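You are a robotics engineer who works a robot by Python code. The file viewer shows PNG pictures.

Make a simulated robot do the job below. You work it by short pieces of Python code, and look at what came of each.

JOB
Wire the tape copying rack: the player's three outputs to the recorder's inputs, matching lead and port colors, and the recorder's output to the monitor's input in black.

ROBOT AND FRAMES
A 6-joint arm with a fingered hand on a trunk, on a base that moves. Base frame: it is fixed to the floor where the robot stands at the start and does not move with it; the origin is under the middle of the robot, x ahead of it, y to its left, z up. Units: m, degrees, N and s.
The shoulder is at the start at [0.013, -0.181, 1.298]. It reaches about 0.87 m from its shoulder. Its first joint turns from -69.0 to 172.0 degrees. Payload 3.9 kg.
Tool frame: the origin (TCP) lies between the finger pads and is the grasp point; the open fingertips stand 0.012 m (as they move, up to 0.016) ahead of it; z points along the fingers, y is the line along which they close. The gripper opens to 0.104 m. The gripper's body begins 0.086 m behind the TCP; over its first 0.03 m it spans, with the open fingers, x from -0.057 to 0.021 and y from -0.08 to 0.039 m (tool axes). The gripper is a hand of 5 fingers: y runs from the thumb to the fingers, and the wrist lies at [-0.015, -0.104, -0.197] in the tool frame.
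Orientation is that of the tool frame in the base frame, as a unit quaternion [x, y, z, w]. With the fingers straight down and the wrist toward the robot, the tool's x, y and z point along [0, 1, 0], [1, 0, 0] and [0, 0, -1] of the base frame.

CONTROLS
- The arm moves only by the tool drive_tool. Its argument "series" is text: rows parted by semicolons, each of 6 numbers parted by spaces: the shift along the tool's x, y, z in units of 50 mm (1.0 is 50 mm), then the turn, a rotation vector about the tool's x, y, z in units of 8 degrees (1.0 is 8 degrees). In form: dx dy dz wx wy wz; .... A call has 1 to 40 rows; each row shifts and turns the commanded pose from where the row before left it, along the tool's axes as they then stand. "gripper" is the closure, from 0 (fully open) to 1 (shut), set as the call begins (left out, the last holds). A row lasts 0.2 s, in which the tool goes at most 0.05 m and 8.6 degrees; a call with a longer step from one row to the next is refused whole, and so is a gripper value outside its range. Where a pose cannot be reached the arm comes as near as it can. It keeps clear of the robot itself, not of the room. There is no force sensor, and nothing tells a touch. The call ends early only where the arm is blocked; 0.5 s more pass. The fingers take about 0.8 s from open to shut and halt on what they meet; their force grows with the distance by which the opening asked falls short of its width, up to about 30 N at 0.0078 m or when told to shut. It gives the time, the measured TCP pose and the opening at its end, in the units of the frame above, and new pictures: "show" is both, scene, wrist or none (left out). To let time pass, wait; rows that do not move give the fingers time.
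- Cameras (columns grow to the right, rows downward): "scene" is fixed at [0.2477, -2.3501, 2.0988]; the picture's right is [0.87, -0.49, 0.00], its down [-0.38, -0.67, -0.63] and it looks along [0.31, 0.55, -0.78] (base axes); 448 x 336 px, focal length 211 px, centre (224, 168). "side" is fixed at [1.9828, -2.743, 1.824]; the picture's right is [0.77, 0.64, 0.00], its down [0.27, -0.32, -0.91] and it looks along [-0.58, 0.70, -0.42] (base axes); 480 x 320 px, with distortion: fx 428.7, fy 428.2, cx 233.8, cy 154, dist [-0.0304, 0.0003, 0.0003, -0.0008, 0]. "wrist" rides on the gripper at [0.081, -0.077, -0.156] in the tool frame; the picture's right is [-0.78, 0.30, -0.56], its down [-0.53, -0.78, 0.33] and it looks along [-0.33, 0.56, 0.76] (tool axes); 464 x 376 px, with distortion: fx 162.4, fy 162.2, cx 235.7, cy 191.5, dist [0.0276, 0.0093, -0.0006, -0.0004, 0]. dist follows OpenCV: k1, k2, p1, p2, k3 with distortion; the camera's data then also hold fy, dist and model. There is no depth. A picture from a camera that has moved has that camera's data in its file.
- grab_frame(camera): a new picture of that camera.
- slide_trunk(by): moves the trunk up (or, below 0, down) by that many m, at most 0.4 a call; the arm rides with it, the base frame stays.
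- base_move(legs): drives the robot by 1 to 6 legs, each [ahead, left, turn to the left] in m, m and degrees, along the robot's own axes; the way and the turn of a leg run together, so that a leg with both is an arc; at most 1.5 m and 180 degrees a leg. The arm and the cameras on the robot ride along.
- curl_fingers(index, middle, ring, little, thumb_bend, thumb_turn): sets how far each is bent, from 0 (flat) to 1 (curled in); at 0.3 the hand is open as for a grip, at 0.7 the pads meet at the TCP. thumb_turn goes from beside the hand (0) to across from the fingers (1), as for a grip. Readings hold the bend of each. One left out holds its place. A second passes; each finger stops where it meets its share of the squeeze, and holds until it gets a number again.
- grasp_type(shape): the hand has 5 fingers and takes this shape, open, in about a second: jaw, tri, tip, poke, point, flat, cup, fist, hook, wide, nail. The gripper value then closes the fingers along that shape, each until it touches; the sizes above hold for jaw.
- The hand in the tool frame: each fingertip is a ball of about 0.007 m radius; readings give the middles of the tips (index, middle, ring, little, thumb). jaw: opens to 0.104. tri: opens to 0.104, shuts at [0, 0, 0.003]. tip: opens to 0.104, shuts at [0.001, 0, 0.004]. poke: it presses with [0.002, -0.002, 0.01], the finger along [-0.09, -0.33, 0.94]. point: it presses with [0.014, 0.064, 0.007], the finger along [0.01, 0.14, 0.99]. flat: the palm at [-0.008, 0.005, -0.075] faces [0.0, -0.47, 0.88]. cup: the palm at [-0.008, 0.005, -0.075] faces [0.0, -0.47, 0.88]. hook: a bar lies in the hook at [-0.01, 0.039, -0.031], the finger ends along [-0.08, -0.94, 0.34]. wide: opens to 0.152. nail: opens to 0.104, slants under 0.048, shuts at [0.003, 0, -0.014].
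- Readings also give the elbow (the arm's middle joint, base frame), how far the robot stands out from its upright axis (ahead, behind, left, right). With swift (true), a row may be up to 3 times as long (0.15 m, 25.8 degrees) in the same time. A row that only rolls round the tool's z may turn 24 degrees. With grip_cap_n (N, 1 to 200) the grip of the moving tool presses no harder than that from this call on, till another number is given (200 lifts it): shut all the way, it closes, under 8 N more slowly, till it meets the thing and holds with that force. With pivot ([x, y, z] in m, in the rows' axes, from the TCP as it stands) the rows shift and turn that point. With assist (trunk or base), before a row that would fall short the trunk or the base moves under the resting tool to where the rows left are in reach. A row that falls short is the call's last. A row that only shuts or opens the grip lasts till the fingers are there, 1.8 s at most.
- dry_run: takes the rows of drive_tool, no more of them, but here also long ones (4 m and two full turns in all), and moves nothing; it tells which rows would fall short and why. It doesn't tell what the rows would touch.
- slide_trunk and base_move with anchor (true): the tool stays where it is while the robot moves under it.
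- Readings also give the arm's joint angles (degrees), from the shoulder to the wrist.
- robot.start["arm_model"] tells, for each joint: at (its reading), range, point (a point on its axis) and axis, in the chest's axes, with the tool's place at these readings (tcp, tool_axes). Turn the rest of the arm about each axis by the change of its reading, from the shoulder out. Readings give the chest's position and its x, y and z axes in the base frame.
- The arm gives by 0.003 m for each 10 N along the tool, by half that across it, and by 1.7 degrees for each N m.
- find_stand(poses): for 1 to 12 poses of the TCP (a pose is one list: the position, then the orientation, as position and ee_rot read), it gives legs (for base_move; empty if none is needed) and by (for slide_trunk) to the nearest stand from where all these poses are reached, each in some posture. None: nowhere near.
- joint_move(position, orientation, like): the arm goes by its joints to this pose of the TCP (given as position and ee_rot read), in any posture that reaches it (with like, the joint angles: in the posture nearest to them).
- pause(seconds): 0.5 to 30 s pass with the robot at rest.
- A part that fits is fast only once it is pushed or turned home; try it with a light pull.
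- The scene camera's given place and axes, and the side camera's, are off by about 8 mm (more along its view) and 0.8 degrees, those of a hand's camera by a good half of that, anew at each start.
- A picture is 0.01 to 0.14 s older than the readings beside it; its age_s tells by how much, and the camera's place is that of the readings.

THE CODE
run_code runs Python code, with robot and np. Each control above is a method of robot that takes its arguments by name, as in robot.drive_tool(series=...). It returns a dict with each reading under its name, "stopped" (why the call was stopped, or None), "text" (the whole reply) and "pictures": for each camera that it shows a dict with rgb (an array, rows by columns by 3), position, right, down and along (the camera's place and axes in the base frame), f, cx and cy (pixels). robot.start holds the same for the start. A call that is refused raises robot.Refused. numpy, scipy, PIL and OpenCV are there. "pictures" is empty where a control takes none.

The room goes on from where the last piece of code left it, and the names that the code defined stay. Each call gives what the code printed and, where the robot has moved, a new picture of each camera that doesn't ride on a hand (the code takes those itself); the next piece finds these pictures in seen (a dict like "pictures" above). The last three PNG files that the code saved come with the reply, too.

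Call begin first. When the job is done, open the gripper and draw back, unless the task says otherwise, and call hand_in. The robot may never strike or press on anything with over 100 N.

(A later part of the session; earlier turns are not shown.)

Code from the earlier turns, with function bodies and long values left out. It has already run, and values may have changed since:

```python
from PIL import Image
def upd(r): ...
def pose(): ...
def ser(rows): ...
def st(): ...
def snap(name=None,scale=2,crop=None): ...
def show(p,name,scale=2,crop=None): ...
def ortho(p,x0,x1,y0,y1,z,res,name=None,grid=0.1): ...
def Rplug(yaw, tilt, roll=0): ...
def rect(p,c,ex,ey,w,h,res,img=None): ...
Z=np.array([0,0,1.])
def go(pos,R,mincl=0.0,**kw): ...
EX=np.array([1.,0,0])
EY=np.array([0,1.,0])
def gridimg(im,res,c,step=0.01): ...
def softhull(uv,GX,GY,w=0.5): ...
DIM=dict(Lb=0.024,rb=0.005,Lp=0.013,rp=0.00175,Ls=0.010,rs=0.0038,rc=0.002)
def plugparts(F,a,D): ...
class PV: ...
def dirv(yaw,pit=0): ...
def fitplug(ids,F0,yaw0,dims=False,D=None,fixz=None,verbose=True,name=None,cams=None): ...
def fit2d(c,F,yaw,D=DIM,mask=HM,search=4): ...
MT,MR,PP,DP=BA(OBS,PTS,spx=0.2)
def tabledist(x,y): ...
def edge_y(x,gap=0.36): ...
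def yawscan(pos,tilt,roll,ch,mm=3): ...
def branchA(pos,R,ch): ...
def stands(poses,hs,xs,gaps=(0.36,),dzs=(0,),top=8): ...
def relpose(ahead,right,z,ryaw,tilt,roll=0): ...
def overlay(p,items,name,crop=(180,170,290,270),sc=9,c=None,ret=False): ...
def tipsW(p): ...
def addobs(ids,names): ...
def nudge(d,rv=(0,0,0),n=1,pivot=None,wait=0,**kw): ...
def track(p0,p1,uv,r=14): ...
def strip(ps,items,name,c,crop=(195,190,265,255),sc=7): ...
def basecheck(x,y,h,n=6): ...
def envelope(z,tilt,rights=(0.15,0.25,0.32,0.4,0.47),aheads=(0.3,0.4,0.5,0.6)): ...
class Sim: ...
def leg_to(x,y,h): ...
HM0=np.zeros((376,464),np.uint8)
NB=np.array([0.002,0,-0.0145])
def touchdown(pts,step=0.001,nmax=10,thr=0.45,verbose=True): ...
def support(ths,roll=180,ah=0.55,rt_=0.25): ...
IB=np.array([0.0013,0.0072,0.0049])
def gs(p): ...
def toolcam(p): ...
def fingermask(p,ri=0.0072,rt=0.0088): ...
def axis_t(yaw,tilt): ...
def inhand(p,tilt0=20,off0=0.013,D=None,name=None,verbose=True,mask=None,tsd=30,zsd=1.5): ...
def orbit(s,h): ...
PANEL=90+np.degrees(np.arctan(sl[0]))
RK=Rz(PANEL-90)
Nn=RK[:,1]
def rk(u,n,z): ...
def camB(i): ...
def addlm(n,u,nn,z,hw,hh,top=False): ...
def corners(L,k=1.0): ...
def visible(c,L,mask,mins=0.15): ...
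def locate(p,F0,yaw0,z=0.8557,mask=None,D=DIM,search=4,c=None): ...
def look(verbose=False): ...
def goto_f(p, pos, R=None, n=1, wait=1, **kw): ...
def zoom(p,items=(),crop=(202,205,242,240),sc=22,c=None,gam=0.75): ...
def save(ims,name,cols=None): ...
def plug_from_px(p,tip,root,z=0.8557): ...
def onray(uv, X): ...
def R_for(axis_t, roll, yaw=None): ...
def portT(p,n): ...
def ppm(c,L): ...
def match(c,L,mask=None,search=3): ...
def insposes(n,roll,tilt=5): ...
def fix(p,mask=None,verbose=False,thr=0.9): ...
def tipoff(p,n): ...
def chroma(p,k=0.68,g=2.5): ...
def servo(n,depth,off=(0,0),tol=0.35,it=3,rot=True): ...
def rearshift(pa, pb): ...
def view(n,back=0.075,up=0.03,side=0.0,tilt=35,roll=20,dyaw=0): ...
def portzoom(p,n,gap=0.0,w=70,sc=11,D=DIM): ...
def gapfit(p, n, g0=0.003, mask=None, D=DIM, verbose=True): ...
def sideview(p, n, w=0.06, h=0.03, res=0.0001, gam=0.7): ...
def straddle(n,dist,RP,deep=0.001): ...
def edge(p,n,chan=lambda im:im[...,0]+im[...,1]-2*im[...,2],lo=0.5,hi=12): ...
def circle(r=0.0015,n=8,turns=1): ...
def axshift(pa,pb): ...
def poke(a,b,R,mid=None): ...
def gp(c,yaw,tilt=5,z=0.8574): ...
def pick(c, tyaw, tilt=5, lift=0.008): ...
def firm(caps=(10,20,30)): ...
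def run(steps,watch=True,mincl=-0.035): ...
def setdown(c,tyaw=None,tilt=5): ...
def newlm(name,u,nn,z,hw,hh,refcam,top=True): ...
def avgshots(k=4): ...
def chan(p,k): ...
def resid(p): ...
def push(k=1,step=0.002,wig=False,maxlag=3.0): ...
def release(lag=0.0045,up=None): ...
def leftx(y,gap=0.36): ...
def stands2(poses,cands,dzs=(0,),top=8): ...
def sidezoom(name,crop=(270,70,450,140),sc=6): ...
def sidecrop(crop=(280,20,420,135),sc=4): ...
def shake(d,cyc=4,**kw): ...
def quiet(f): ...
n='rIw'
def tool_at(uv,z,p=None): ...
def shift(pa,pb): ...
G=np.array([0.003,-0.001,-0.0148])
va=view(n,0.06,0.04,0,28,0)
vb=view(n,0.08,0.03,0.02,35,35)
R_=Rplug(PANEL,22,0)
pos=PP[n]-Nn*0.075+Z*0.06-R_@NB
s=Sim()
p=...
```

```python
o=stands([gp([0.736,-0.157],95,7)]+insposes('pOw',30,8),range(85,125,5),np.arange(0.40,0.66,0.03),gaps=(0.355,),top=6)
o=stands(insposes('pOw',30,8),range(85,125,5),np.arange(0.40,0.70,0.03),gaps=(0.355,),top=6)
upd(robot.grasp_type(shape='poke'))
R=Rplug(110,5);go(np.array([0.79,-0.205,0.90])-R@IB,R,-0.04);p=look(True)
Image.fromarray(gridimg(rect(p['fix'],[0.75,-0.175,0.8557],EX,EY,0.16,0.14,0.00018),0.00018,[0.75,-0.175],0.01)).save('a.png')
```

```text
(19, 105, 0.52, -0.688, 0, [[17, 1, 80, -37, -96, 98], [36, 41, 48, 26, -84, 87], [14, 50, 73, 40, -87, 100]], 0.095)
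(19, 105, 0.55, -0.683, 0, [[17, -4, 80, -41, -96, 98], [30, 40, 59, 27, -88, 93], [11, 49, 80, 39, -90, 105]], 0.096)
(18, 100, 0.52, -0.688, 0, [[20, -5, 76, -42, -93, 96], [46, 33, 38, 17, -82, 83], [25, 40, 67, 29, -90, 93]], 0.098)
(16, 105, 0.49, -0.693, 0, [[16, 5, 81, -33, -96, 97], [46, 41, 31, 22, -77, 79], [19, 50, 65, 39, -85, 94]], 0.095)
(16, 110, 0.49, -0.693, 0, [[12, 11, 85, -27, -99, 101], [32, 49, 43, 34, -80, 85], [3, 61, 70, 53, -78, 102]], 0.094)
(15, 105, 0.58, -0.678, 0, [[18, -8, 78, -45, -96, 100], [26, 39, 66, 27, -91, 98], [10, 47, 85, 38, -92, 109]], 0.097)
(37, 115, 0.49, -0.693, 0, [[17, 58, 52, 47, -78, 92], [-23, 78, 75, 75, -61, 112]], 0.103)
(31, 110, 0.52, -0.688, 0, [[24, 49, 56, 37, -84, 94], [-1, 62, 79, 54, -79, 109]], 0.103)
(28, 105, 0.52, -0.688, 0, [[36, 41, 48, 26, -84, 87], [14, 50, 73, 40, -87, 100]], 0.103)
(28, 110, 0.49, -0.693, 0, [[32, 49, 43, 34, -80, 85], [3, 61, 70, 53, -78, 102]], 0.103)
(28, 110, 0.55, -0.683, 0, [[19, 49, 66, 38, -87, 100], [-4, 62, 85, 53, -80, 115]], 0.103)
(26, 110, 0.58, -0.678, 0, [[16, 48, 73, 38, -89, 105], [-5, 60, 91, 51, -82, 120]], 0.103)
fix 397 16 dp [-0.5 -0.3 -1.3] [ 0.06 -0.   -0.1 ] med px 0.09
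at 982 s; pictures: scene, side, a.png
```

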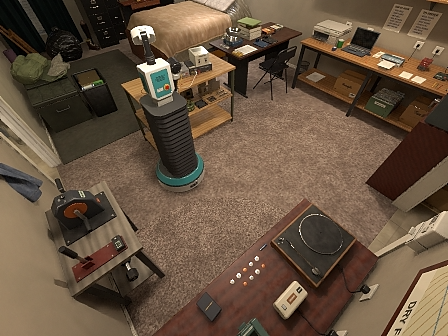

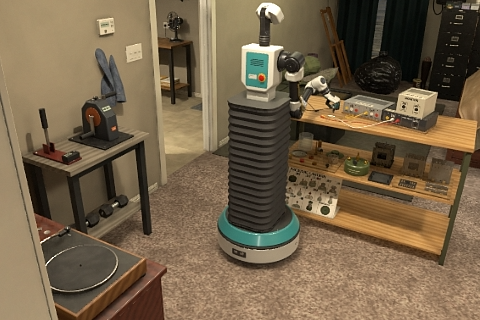

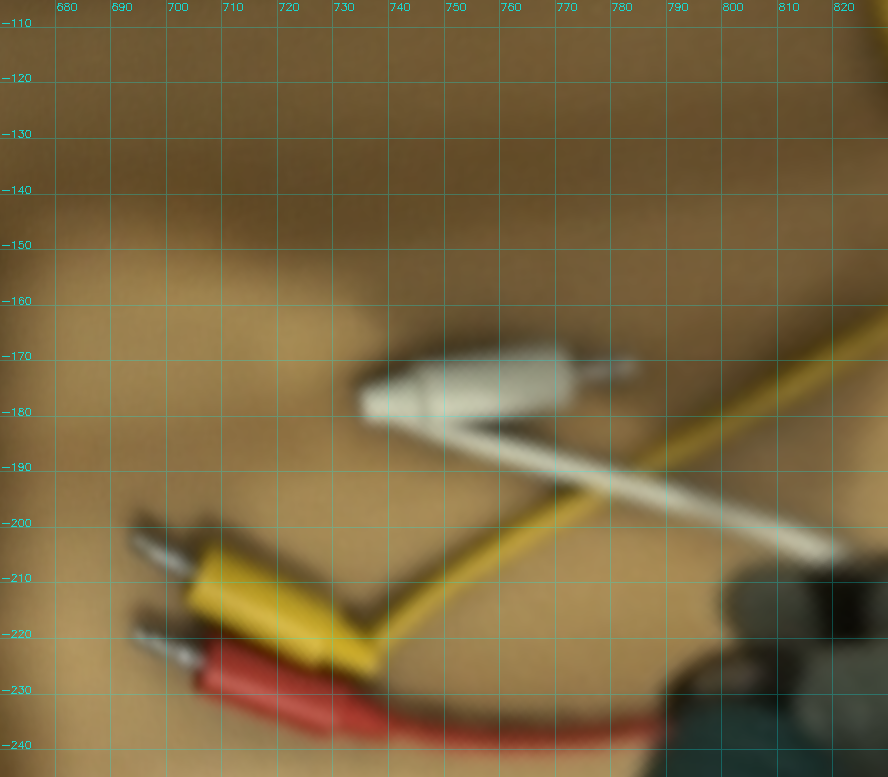

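```python
def pokepath(pts,R,z=0.8595):
    pts=[np.r_[q,z] for q in pts]
    if go(pts[0]+[0,0,0.025]-R@IB,R,-0.05) is None: return
    p=look(True);goto_f(p,pts[0]-p['fR']@IB,n=3,wait=1);out=[snap()]
    _,R_=pose();rows=[]
    for a,b in zip(pts,pts[1:]):
        k=int(np.ceil(np.linalg.norm(b-a)/0.005));rows+=[np.r_[R_.T@(b-a)/k/0.05,0,0,0]]*k
    rows.append(np.zeros(6))
    for i in range(0,len(rows),40): upd(robot.drive_tool(series=ser(rows[i:i+40])))
    out.append(snap());d=pts[-1]-pts[-2]
    nudge(-d/np.linalg.norm(d)*0.003+[0,0,0.03],n=2)
    return out
H=np.array([0.736,-0.178])
ps=pokepath([H+0.0435*dirv(np.radians(t))[:2] for t in np.linspace(-4,84,9)],R)
go(np.array([0.76,-0.19,0.90])-R@IB,R,-0.04);p=look(True)
Image.fromarray(gridimg(rect(p['fix'],[0.75,-0.165,0.8557],EX,EY,0.16,0.14,0.00018),0.00018,[0.75,-0.165],0.01)).save('a.png')
```

```text
fix 398 11 dp [-1.5 -0.   0.2] [ 0.05  0.01 -0.2 ] med px 0.07
fix 401 11 dp [-0.2  0.4  0.4] [ 0.04 -0.02 -0.02] med px 0.07
at 991 s; pictures: scene, side, a.png
```

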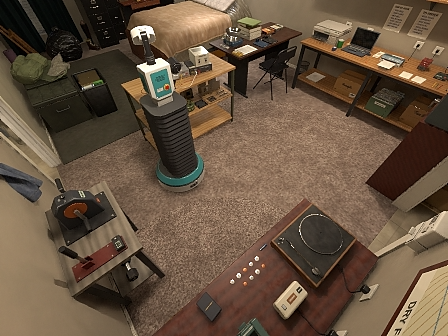

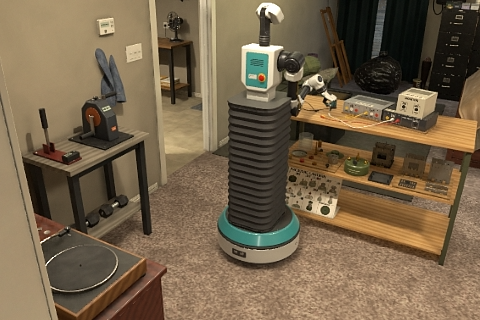

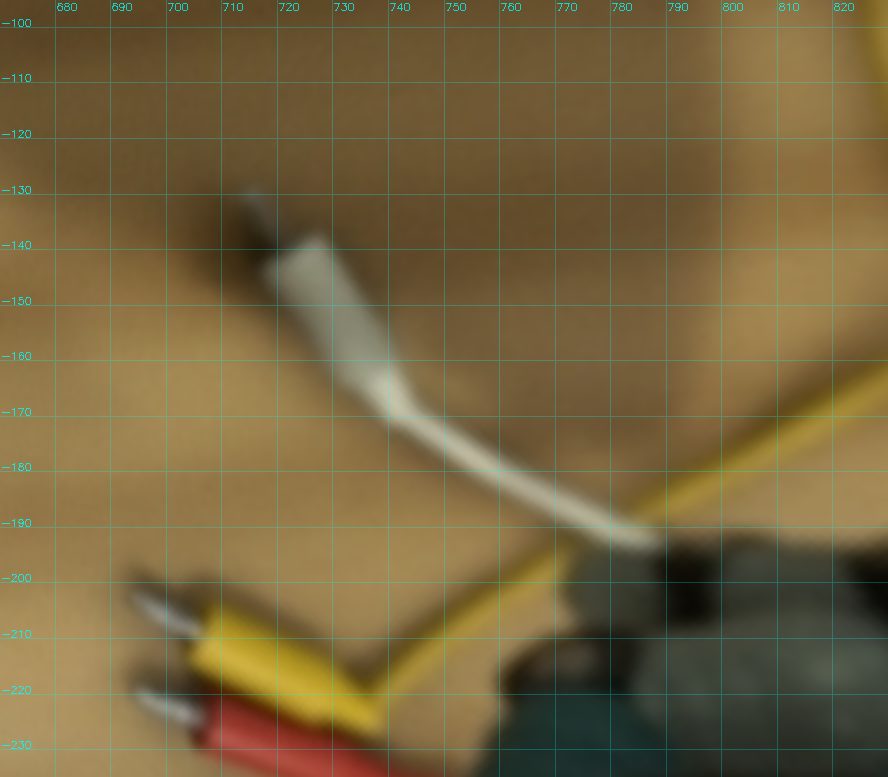

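```python
nudge([0,0,0.02],n=1)
upd(robot.grasp_type(shape='nail'))
upd(robot.drive_tool(series='0 0 0 0 0 0',gripper=0.78,grip_cap_n=5))
F=np.array([0.7228,-0.1412,0.8557]);yw=122
s=Sim();s.base(0.53,-0.69,107,True).arm(*gp(F-dirv(np.radians(yw))*0.035,yw,7.5,z=0.885))
run(s.steps,watch=False);p=look(True)
F,yw=locate(p,F,yw,mask=np.maximum(HM0,fingermask(p)),search=0)
overlay(p,[(F,dirv(np.radians(yw)))],'a',crop=(170,160,290,280),sc=6,c=p['fix'])
```

```text
anch m 9 cl 0.047 [  11    5  106  -33 -106   76] tcp [ 0.754 -0.194  0.927] base [  0.53  -0.69 107.  ] gap 0.359 ahead/right [0.41 0.36]
arm m 11 cl -0.01 [  6   5 100 -28 -89  74] tcp [ 0.741 -0.171  0.87 ] base [  0.53  -0.69 107.  ] gap 0.359 ahead/right [0.43 0.35]
base 996.5 [0.7545, -0.1961, 0.9258] [0.5306, -0.6919, 107.3] gap 38.0 [  11    5    0  107  -33 -107   75]
arm 998.5 [0.7407, -0.1695, 0.87] [0.5307, -0.6919, 107.2] gap 38.0 [  7   5   0 101 -28 -90  74]
fix 404 12 dp [-0.9  0.   0.3] [ 0.07 -0.03 -0.06] med px 0.06
F [ 0.7226 -0.1406  0.8557] yaw 125.9 rms 7.8 frac 1.00
at 999 s; pictures: scene, side, a.png
```

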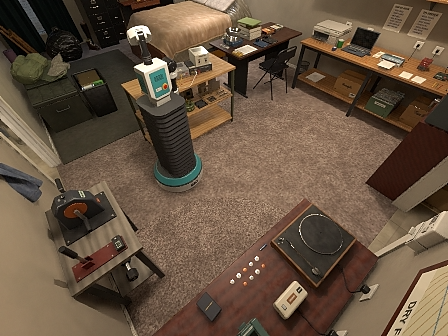

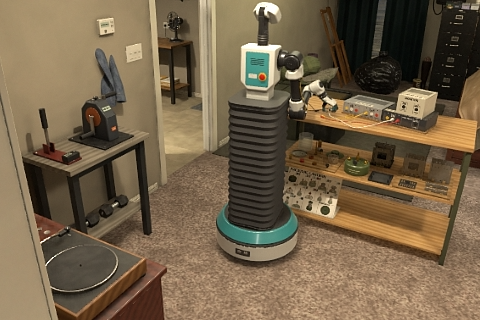

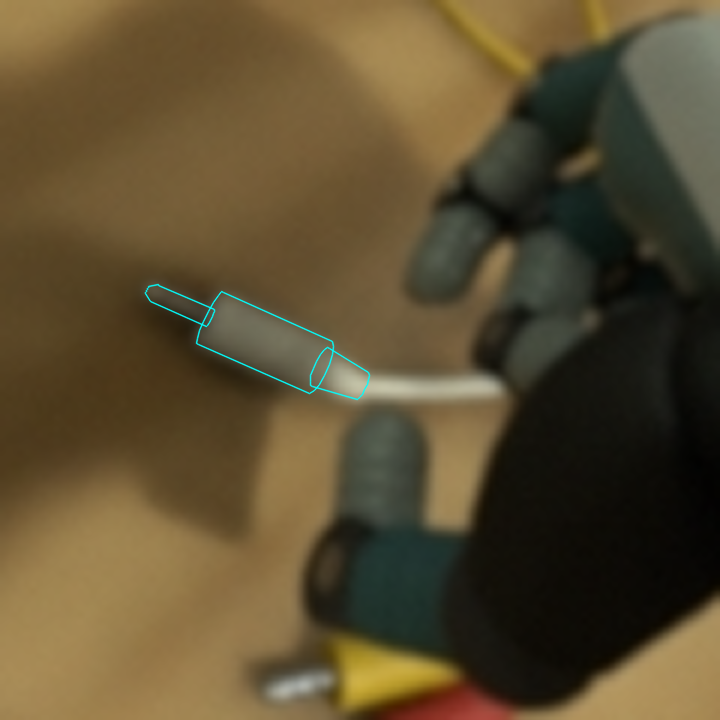

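```python
yw=125
ps=list(pick(F-dirv(np.radians(yw))*0.017,yw,tilt=7.5))
ps.append(firm((10,20)))
save([zoom(q,crop=(200,190,270,250),sc=6) for q in ps],'c',2)
n='pOw';TT=np.array([0.033,-0.003,-0.0088]);RI=R_for(axis_t(np.radians(-1.5),np.radians(8)),30)
t=np.array(ps[-1]['tips'])
if t[0,1]-t[4,1]>0.018:
    s=Sim();s.arm(*gp([0.74,-0.16],122,8,z=0.90)).arm(*gp([0.85,-0.17],108,10,z=0.945)).arm(PP[n]-Nn*0.055+Z*0.035-RI@TT,RI)
    run(s.steps);p=look(True);print(tipoff(p,n));show(p,'b',2)
    F_,a_=inhand(chroma(p),8,0.016,tsd=0.3,zsd=0.5)
    save([zoom(p,[(F_,a_)],crop=(205,198,255,236),sc=12),zoom(p,[],crop=(205,198,255,236),sc=12)],'a')
```

```text
fix 405 11 dp [-0.2 -0.2  1.4] [ 0.13  0.09 -0.07] med px 0.09
hover err [0.7 0.2 0.8]
('gap 22.6', [0.0042, 0.0082, -0.0142], [0.0033, -0.0143, -0.0155])
('gap 21.6', [0.0036, 0.0082, -0.0141], [0.0024, -0.0133, -0.0154])
10 ('gap 21.0', [0.0055, 0.0082, -0.0132], [0.0017, -0.0124, -0.0151])
20 ('gap 20.0', [0.0038, 0.0075, -0.0148], [0.0017, -0.0124, -0.0151])
arm m 24 cl -0.026 [  9   6 100 -27 -91  73] tcp [ 0.74  -0.16   0.885] base [  0.531  -0.692 107.2  ] gap 0.361 ahead/right [0.45 0.36]
arm m 13 cl 0.009 [   5   27  107  -10 -102   90] tcp [ 0.85  -0.169  0.93 ] base [  0.531  -0.692 107.2  ] gap 0.361 ahead/right [0.4  0.46]
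arm m 12 cl 0.038 [  0  63  86  55 -85 113] tcp [ 0.985 -0.155  0.918] base [  0.531  -0.692 107.2  ] gap 0.361 ahead/right [0.38 0.59]
arm 1006.4 [0.7402, -0.16, 0.8854] [0.5307, -0.6919, 107.2] gap 19.5 [  9   6   0 101 -29 -91  73]
arm 1008.0 [0.8491, -0.1687, 0.9294] [0.5307, -0.6919, 107.2] gap 19.5 [   5   27    0  108  -11 -103   89]
arm 1010.1 [0.9855, -0.1549, 0.9192] [0.5307, -0.6919, 107.2] gap 19.5 [ -4  67   0  90  58 -83 117]
fix 414 9 dp [0.3 0.2 0.7] [ 0.02 -0.05 -0.02] med px 0.08
[  0.8 -55.3  37.1]
414 along 15.8 y -1.1 out 1.5 yaw -6.3 tilt 8.0 sd [0.2 0.5 0.5 1.4 0.3] rms 2.9 tip [ 0.0317 -0.006  -0.0096]
at 1011 s; pictures: scene, side, c.png, b.png, a.png
```

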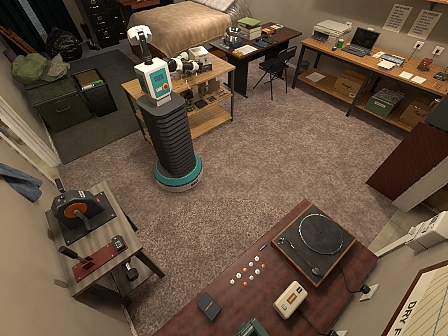

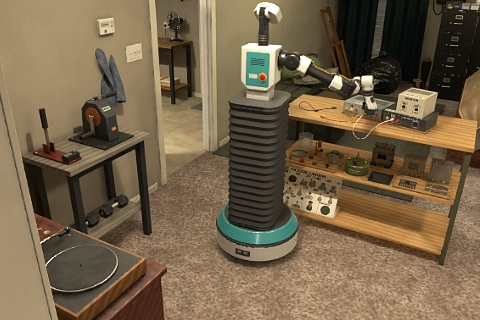

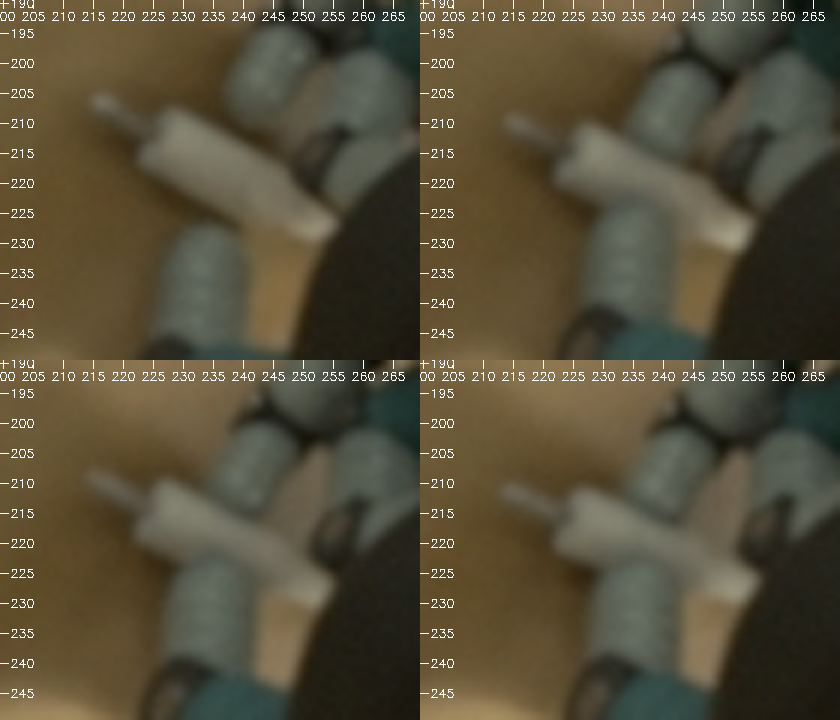

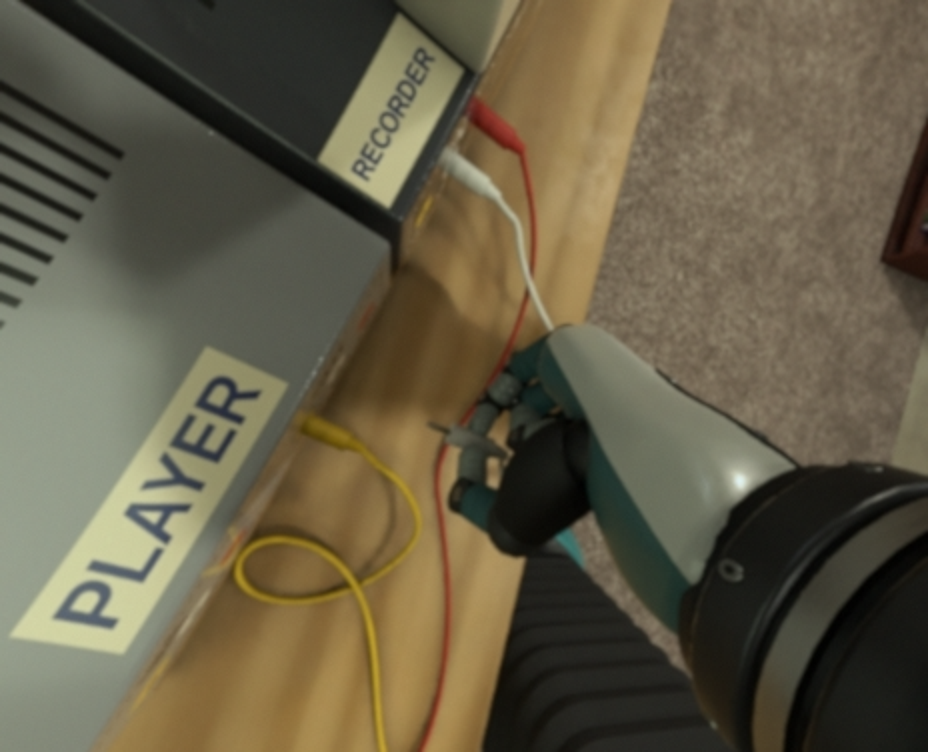

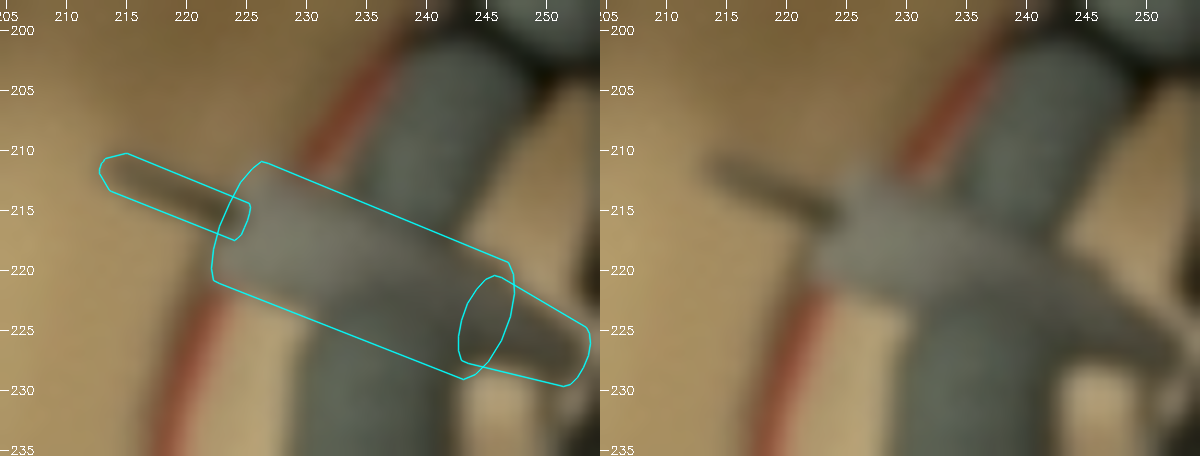

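```python
firm((30,))
TT=F_+a_*DIM['Lp'];RI=R_for(a_,30)
go(PP[n]-Nn*0.024+Z*0.012-RI@TT,RI,-0.03);p=look(True);print(tipoff(p,n))
F_,a_=inhand(chroma(p),8,0.016,tsd=0.3,zsd=0.5)
F2,a2=inhand(p,8,0.016,tsd=0.3,zsd=0.5)
save([zoom(p,[(F_,a_)],crop=(205,198,255,236),sc=12),zoom(p,[],crop=(205,198,255,236),sc=12)],'a');show(p,'b',2)
```

```text
30 ('gap 19.6', [0.0038, 0.0075, -0.0148], [0.0023, -0.012, -0.0155])
fix 416 9 dp [-0.4 -0.1  0.5] [ 0.02 -0.01 -0.08] med px 0.08
[ -0.1 -22.5  11.3]
416 along 15.3 y -1.2 out 0.8 yaw -1.9 tilt 8.1 sd [0.2 0.3 0.4 0.4 0.3] rms 6.0 tip [ 0.0319 -0.004  -0.0092]
416 along 14.7 y -2.0 out 1.4 yaw 1.3 tilt 8.2 sd [0.2 0.2 0.5 0.4 0.3] rms 12.0 tip [ 0.0311 -0.0032 -0.0086]
at 1013 s; pictures: scene, side, a.png, b.png
```

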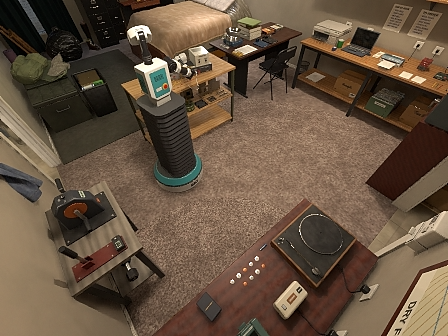

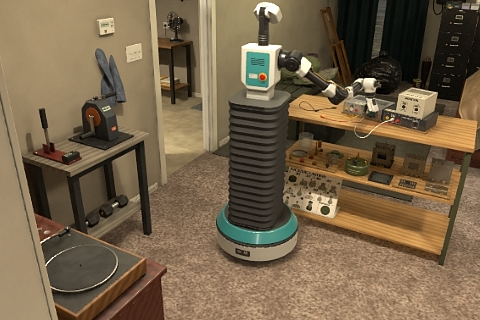

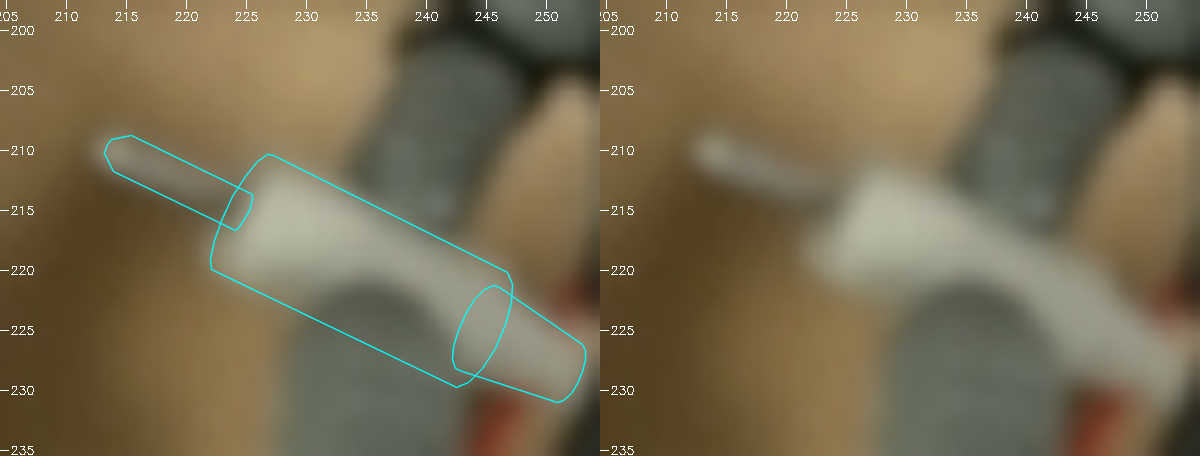

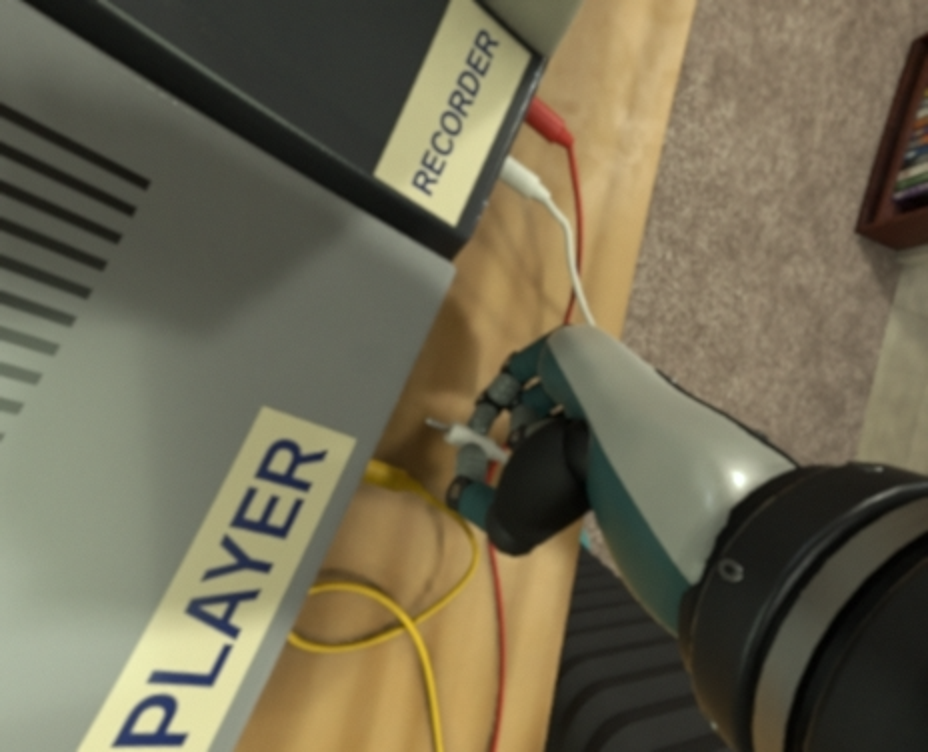

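```python
TT=tool_at((213.2,209.9),-0.0085);print(TT);a_=axis_t(np.radians(-2),np.radians(8));RI=R_for(a_,30)
p=servo(n,-0.012,it=2)
pq=p
p0=servo(n,-0.003)
INS=dict(p0=p0,cmd=tipoff(p0,n)[1])
def shift(pa,pb):
    d=track(pa,pb,[[248,226]],4)[0];return np.round(d,1) if np.abs(d).max()<6 else '?'
p=push(6,maxlag=1.9)
save([zoom(q,[(TT-a_*DIM['Lp'],a_)],crop=(208,195,268,245),sc=7) for q in (pq,p0,p)],'a')
```

```text
[ 0.0319 -0.004  -0.0085]
  servo 417 9 [ -0.  -12.7  -0. ]
  servo 418 9 [-0.1 -2.9  0. ]
419 9 cmd -0.9 tip [-0.  -1.9 -0.6] lag 1.0 plug shift px [0.2 0.1] gap 18.9
420 9 cmd 1.1 tip [ 0.2 -0.4 -0.5] lag 1.5 plug shift px [0.3 0.1] gap 18.9
421 9 cmd 3.1 tip [0.1 1.1 0. ] lag 2.0 plug shift px [0.8 0.2] gap 19.6
at 1020 s; pictures: scene, side, a.png
```

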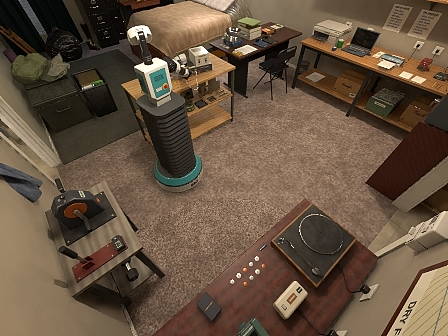

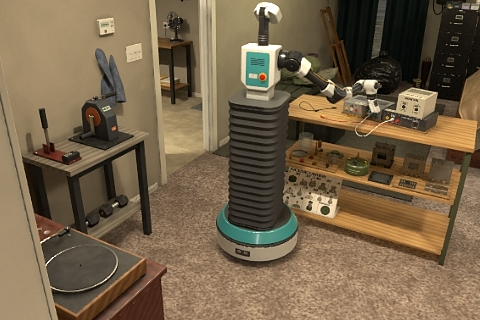

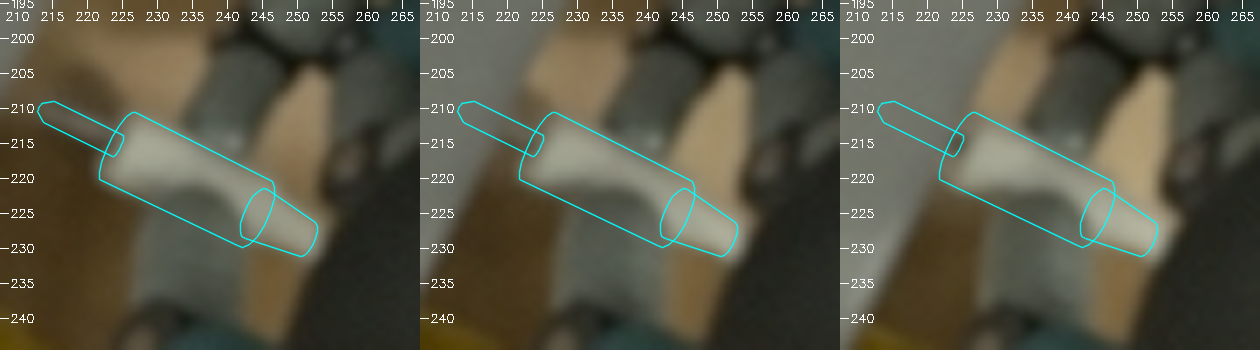

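```python
p=push(1,step=0.0,wig=True,maxlag=9)
p=push(2,maxlag=2.4)
save([zoom(q,[(TT-a_*DIM['Lp'],a_)],crop=(208,195,268,245),sc=10) for q in (p0,p)],'a')
```

```text
422 9 cmd 3.1 tip [0.2 1.6 0.3] lag 1.5 plug shift px [0.7 1. ] gap 20.9
423 9 cmd 5.1 tip [-0.5  3.5  0.7] lag 1.6 plug shift px [0.5 1.1] gap 19.4
424 9 cmd 7.1 tip [-0.2  4.8  0.8] lag 2.3 plug shift px [0.9 1.2] gap 19.4
at 1026 s; pictures: scene, side, a.png
```

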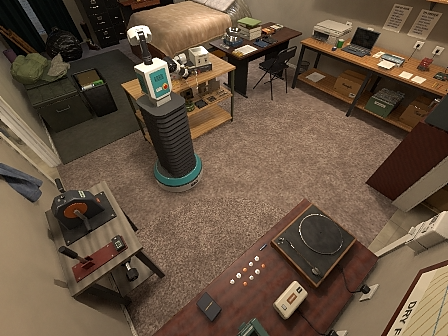

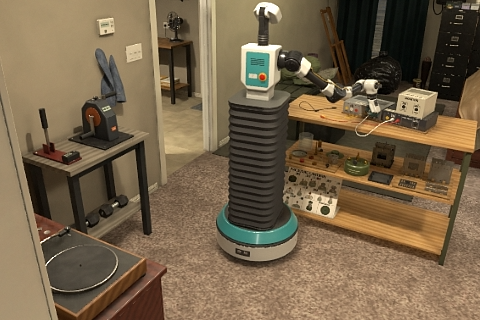

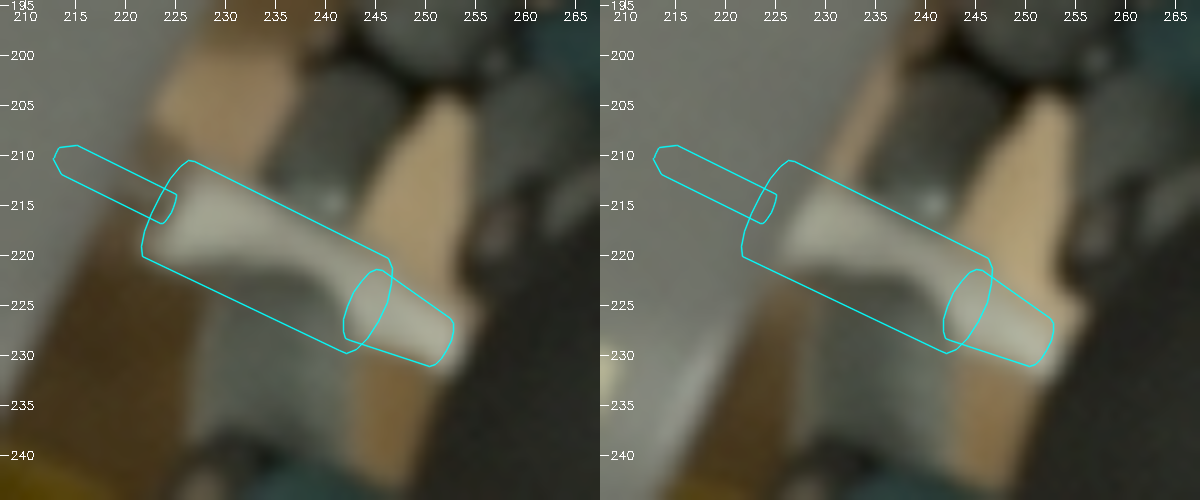

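```python
p=push(6,wig=True,maxlag=4.8)
save([zoom(q,[(TT-a_*DIM['Lp'],a_)],crop=(208,195,268,245),sc=10) for q in (p0,p)],'a');save([sideview(p,n)],'b')
```

```text
425 9 cmd 9.1 tip [0.  7.3 0.7] lag 1.8 plug shift px [1.1 1.4] gap 19.4
426 9 cmd 11.1 tip [0.1 8.7 1.1] lag 2.4 plug shift px [1.2 1.5] gap 19.4
427 9 cmd 13.1 tip [0.7 9.6 0.8] lag 3.5 plug shift px [1.3 1.7] gap 19.4
428 9 cmd 15.1 tip [ 0.8 10.5  1.1] lag 4.6 plug shift px [1.3 2. ] gap 19.3
429 9 cmd 17.1 tip [ 0.6 11.3  1. ] lag 5.8 plug shift px [1.2 2. ] gap 19.3
at 1042 s; pictures: scene, side, a.png, b.png
```

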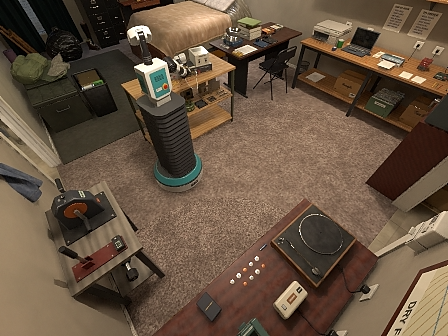

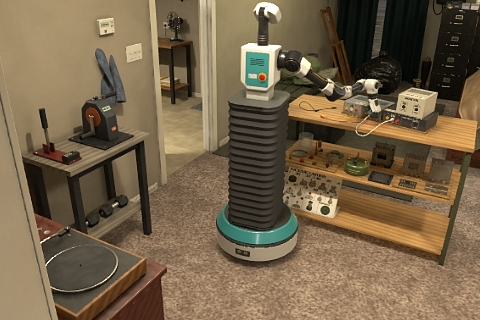

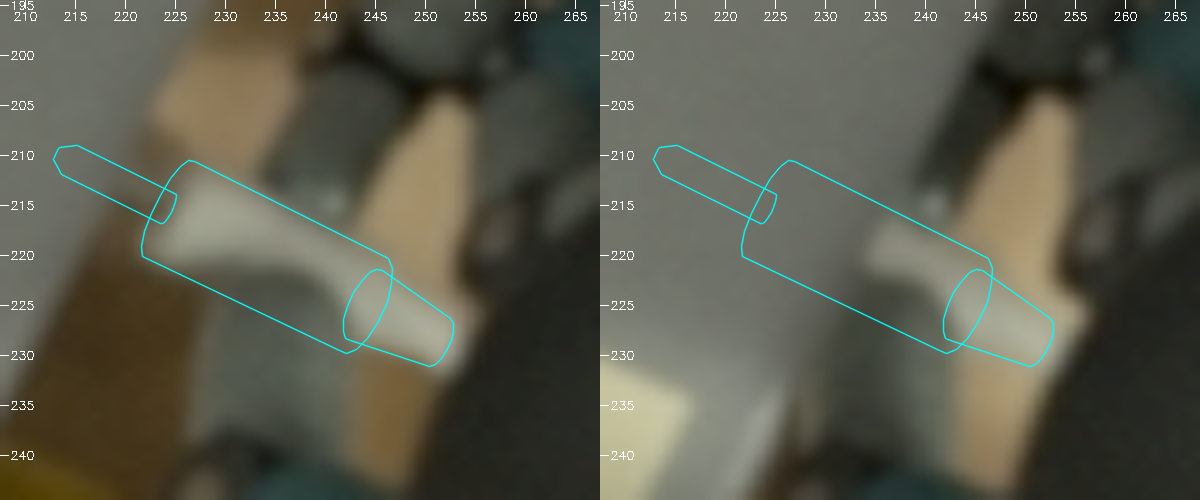

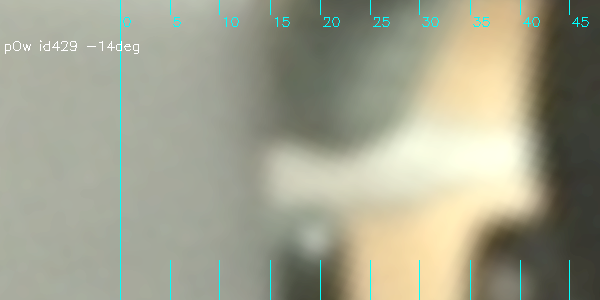

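```python
def regrip(n,roll,lag,tilt=10,back=0.022):
    global TT,INS,p0
    nudge(-Nn*lag,n=3,wait=1);p=look();print('eased',tipoff(p,n))
    upd(robot.drive_tool(series='0 0 0 0 0 0',gripper=0.8,grip_cap_n=5));p=look();print('open',tipoff(p,n))
    RG=Rplug(PANEL,tilt,roll)
    for k in range(3):
        goto_f(p,PP[n]-Nn*back-RG@G,RG if k==0 else None,n=3);p=look();RG=p['fR']
        e=(p['ftcp']+p['fR']@G-PP[n]+Nn*back)@RK*1e3;print('G err',np.round(e,1),p['nfix'])
        if abs(e[0])<0.6 and abs(e[2])<0.6: break
    po=p
    upd(robot.drive_tool(series='0 0 0 0 0 0',gripper=1,grip_cap_n=5));upd(robot.pause(seconds=0.5));firm((15,30))
    p0=look();TT=p0['fR'].T@(PP[n]+Nn*0.0087-p0['ftcp']);INS=dict(p0=p0,cmd=8.7)
    return po
po=regrip(n,30,0.0055)
p=push(1,step=0.002,wig=False)
p=push(4,wig=True,maxlag=4.8)
save([sideview(q,n) for q in (po,p0,p)],'a',1)
```

```text
eased [-0.1 10.3  1.1]
open [-0.5 10.7 -0.2]
G err [-0.1 -0.6  0.2] 9
15 ('gap 21.7', [0.0064, 0.0091, -0.0143], [0.0027, -0.0122, -0.0157])
30 ('gap 20.0', [0.0046, 0.0076, -0.0138], [0.0027, -0.0122, -0.0157])
436 9 cmd 10.7 tip [ 0.9  9.3 -0.4] lag 1.4 plug shift px [0.8 0.4] gap 19.8
437 9 cmd 12.7 tip [ 1.1 10.  -0.3] lag 2.7 plug shift px [1.1 0.7] gap 19.8
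438 9 cmd 14.7 tip [ 0.8 11.7 -0.8] lag 3.0 plug shift px [1.2 0.9] gap 19.8
439 9 cmd 16.7 tip [ 0.9 13.8 -0.5] lag 2.9 plug shift px [1.  1.4] gap 19.8
440 9 cmd 18.7 tip [ 1.2 14.1 -0.6] lag 4.6 plug shift px [1.4 1.8] gap 19.7
at 1066 s; pictures: scene, side, a.png
```

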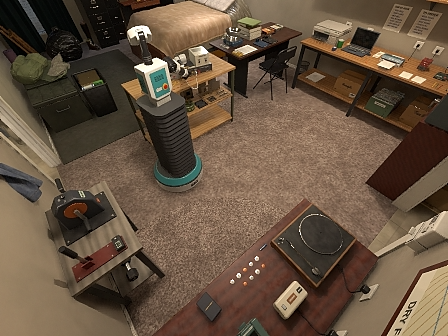

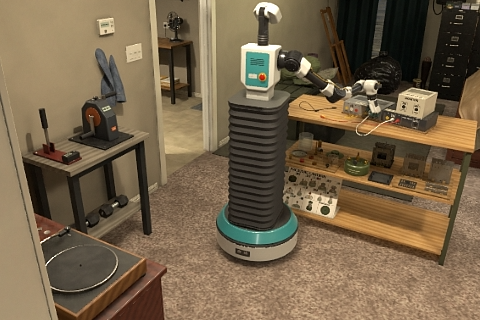

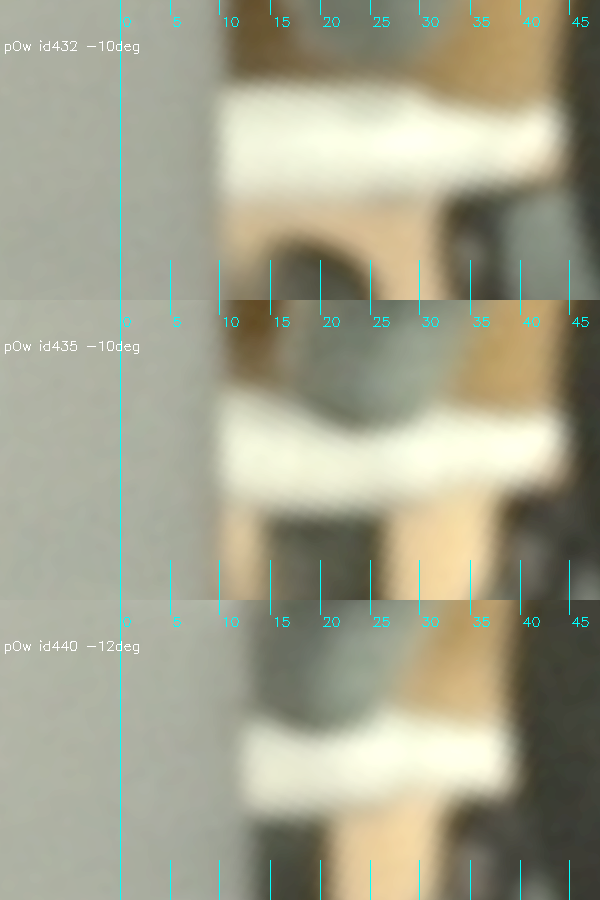

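```python
p=push(1,step=0.0013,wig=True,maxlag=9)
release(0.005)
nudge(-Nn*0.025+Z*0.012,n=2)
vb=view(n,0.07,0.04,0.0,30,25)
va=view(n,0.06,0.04,0,28,0)
save([sideview(v,n) for v in (va,vb) if v is not None]+[sideview(vb or va,'pOy')],'a',1);show(vb or va,'b',2)
```

```text
441 9 cmd 20.0 tip [ 1.4 14.4 -0.8] lag 5.6 plug shift px [1.2 1.9] gap 19.7
eased [ 0.7 13.  -0.7]
off by 0.0014331010045500264 1.780599288446506 time: 1075.3
position: [0.9857, -0.1311, 0.9237]
ee_rot: [0.725, 0.609, 0.027, -0.32]
gripper_width: 0.0213
shape: nail
bend: [0.72, 0.93, 0.95, 0.96, 0.5, 1.0]
fingertips: [[0.0034, 0.0178, -0.014], [-0.0088, -0.0041, -0.048], [-0.0241, -0.0071, -0.0552], [-0.0358, -0.0097, -0.0623], [0.0015, -0.0179, -0.0151]]
joint angles: [-30.9, 83.4, 0.0, 100.1, 46.4, -52.4, 154.9]
elbow: [1.0125, -0.518, 1.
fix 444 19 dp [-0.7 -0.7  0.1] [0.07 0.05 0.06] med px 0.07
no IK path 0.3
at 1076 s; pictures: scene, side, a.png, b.png
```

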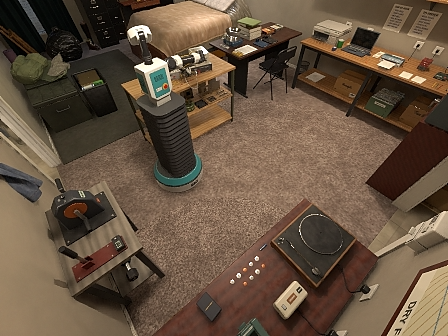

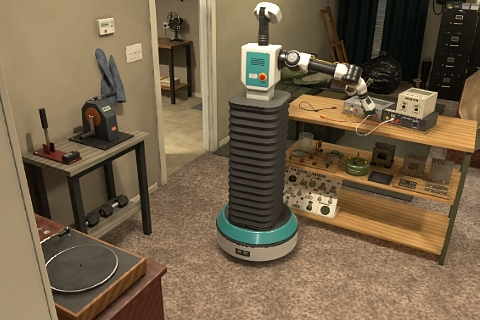

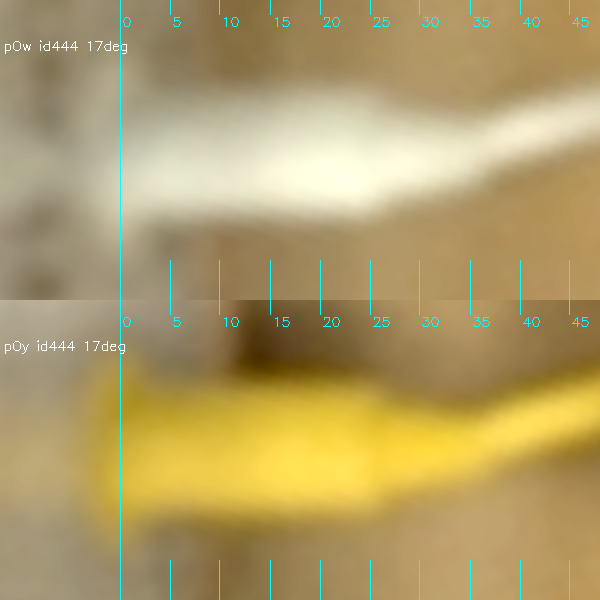

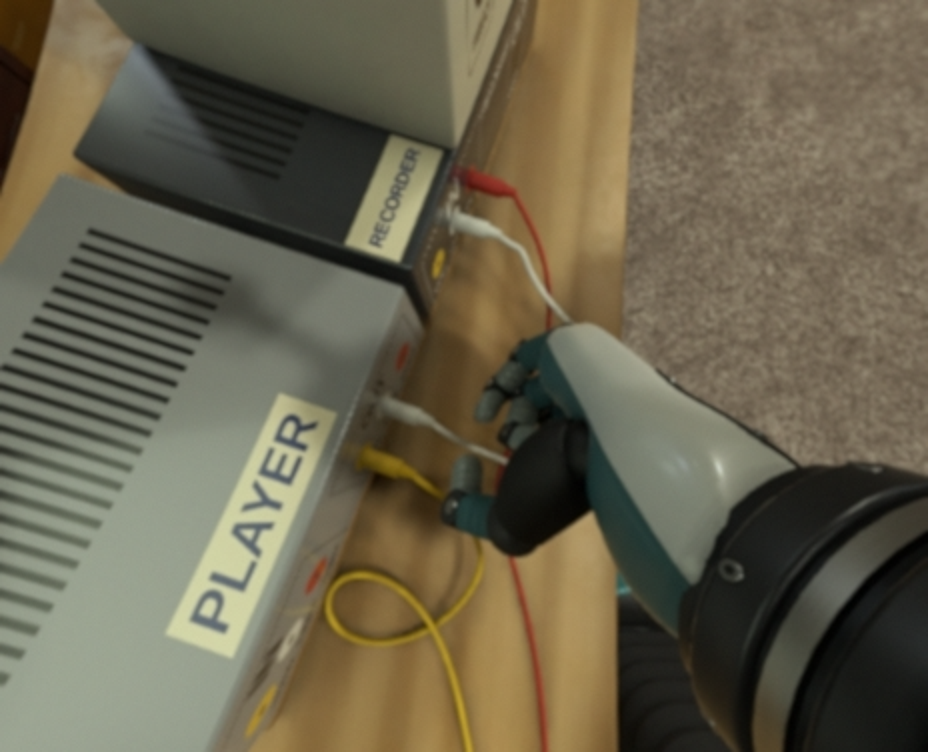

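```python
R_=Rplug(PANEL,12,22);pos=PP[n]-Nn*0.07+Z*0.055-R_@NB
s=Sim();s.arm(pos,R_).arm(*gp([0.93,-0.16],105,12,z=0.97)).arm(*gp([0.80,-0.23],135,5,z=0.95))
if s.ok: 
    run(s.steps,watch=False);upd(robot.grasp_type(shape='poke'))
    p=look(True);show(p,'b',2);ortho(p['fix'],0.55,1.0,-0.34,0.0,0.853,0.00045,'a',0.02);
```

```text
arm m 10 cl 0.033 [-48 111  94  80 -42 142] tcp [ 0.986 -0.137  0.937] base [  0.531  -0.692 107.2  ] gap 0.361 ahead/right [0.4 0.6]
arm m 16 cl 0.041 [-47 109 113  42 -63 156] tcp [ 0.93  -0.159  0.955] base [  0.531  -0.692 107.2  ] gap 0.361 ahead/right [0.39 0.54]
arm m 11 cl 0.055 [-55 115 131  24 -67 155] tcp [ 0.801 -0.231  0.935] base [  0.531  -0.692 107.2  ] gap 0.361 ahead/right [0.36 0.39]
arm 1077.7 [0.9855, -0.1366, 0.9371] [0.5307, -0.6919, 107.2] gap 35.7 [  1  62   0  92  44 -88 119]
arm 1079.5 [0.93, -0.1592, 0.9548] [0.5307, -0.6919, 107.2] gap 35.7 [ -2  49   0 109  10 -98 104]
arm 1082.3 [0.8002, -0.2311, 0.9343] [0.5307, -0.6919, 107.2] gap 35.7 [ -8  26   0 126  -7 -99  70]
fix 448 18 dp [-1.1 -0.2  1.2] [ 0.08 -0.02 -0.29] med px 0.08
at 1084 s; pictures: scene, side, b.png, a.png
```

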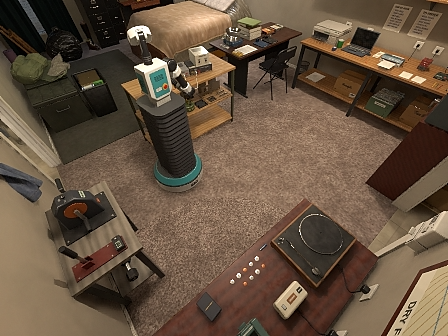

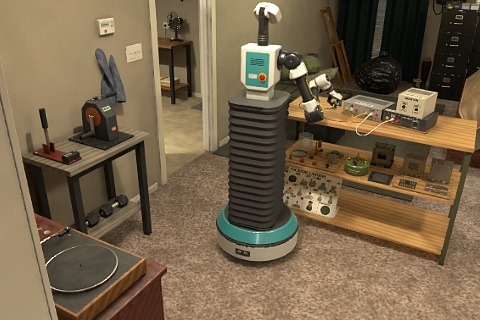

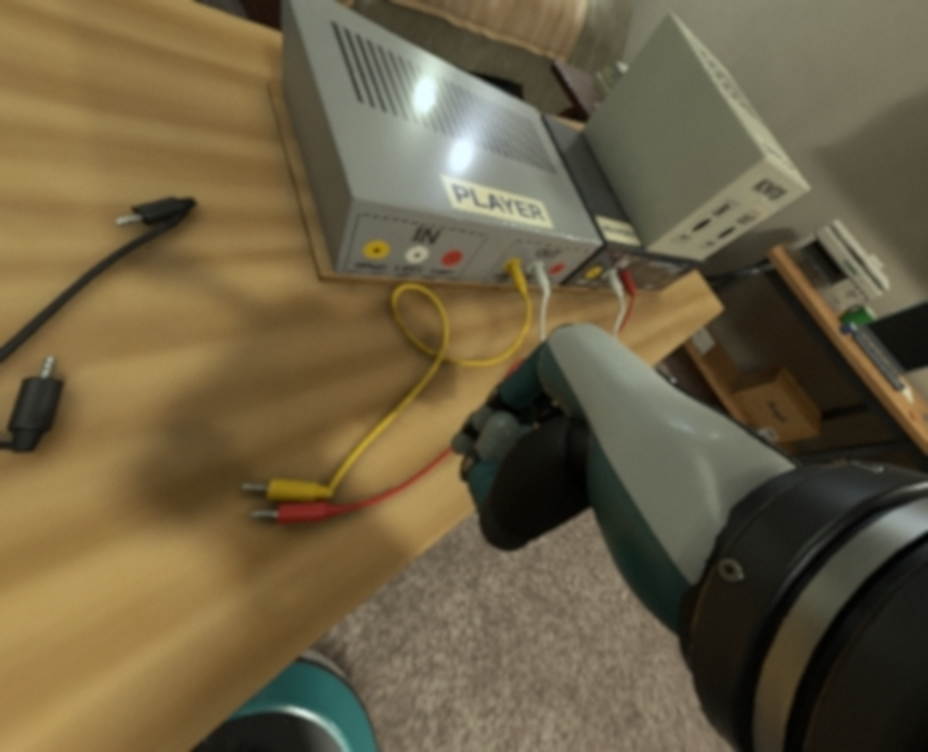

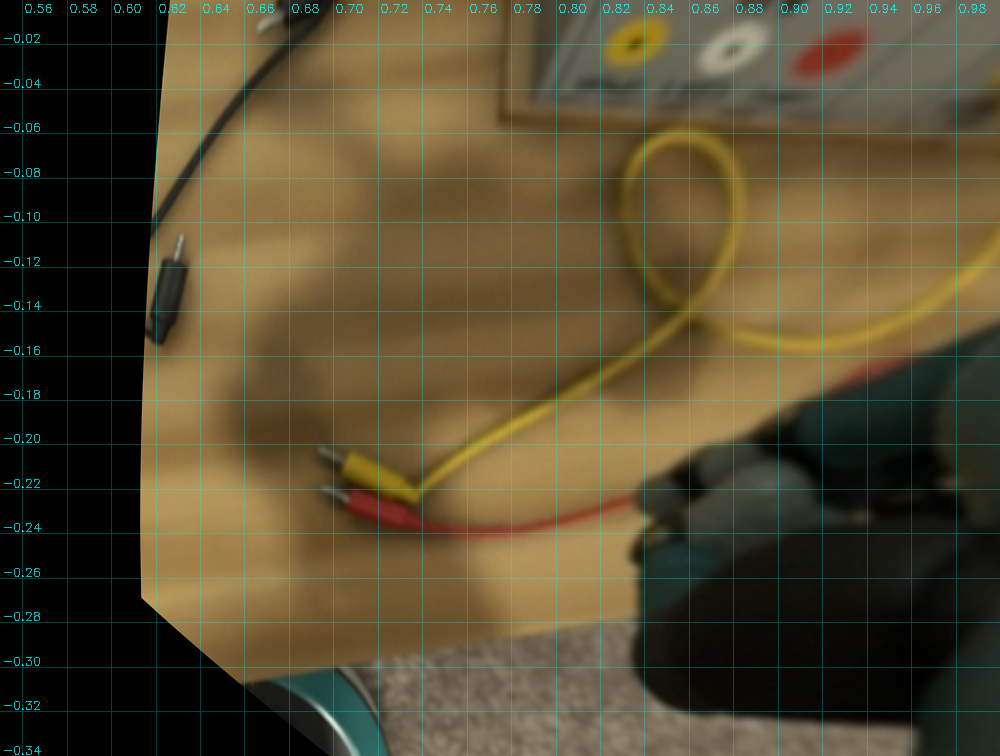

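```python
R=Rplug(115,5)
go(np.array([0.76,-0.225,0.90])-R@IB,R,-0.04)
ps=pokepath([[0.752,-0.2265],[0.741,-0.216],[0.738,-0.19],[0.735,-0.145]],R,z=0.8583)
go(np.array([0.775,-0.22,0.905])-R@IB,R,-0.04);p=look(True)
Image.fromarray(gridimg(rect(p['fix'],[0.74,-0.18,0.8557],EX,EY,0.18,0.16,0.0002),0.0002,[0.74,-0.18],0.01)).save('a.png')
```

```text
fix 449 15 dp [-0.  -0.8 -0.4] [-0.04 -0.01 -0.13] med px 0.10
fix 452 16 dp [-1.4 -0.3 -0.8] [-0.07 -0.18 -0.03] med px 0.10
at 1096 s; pictures: scene, side, a.png
```

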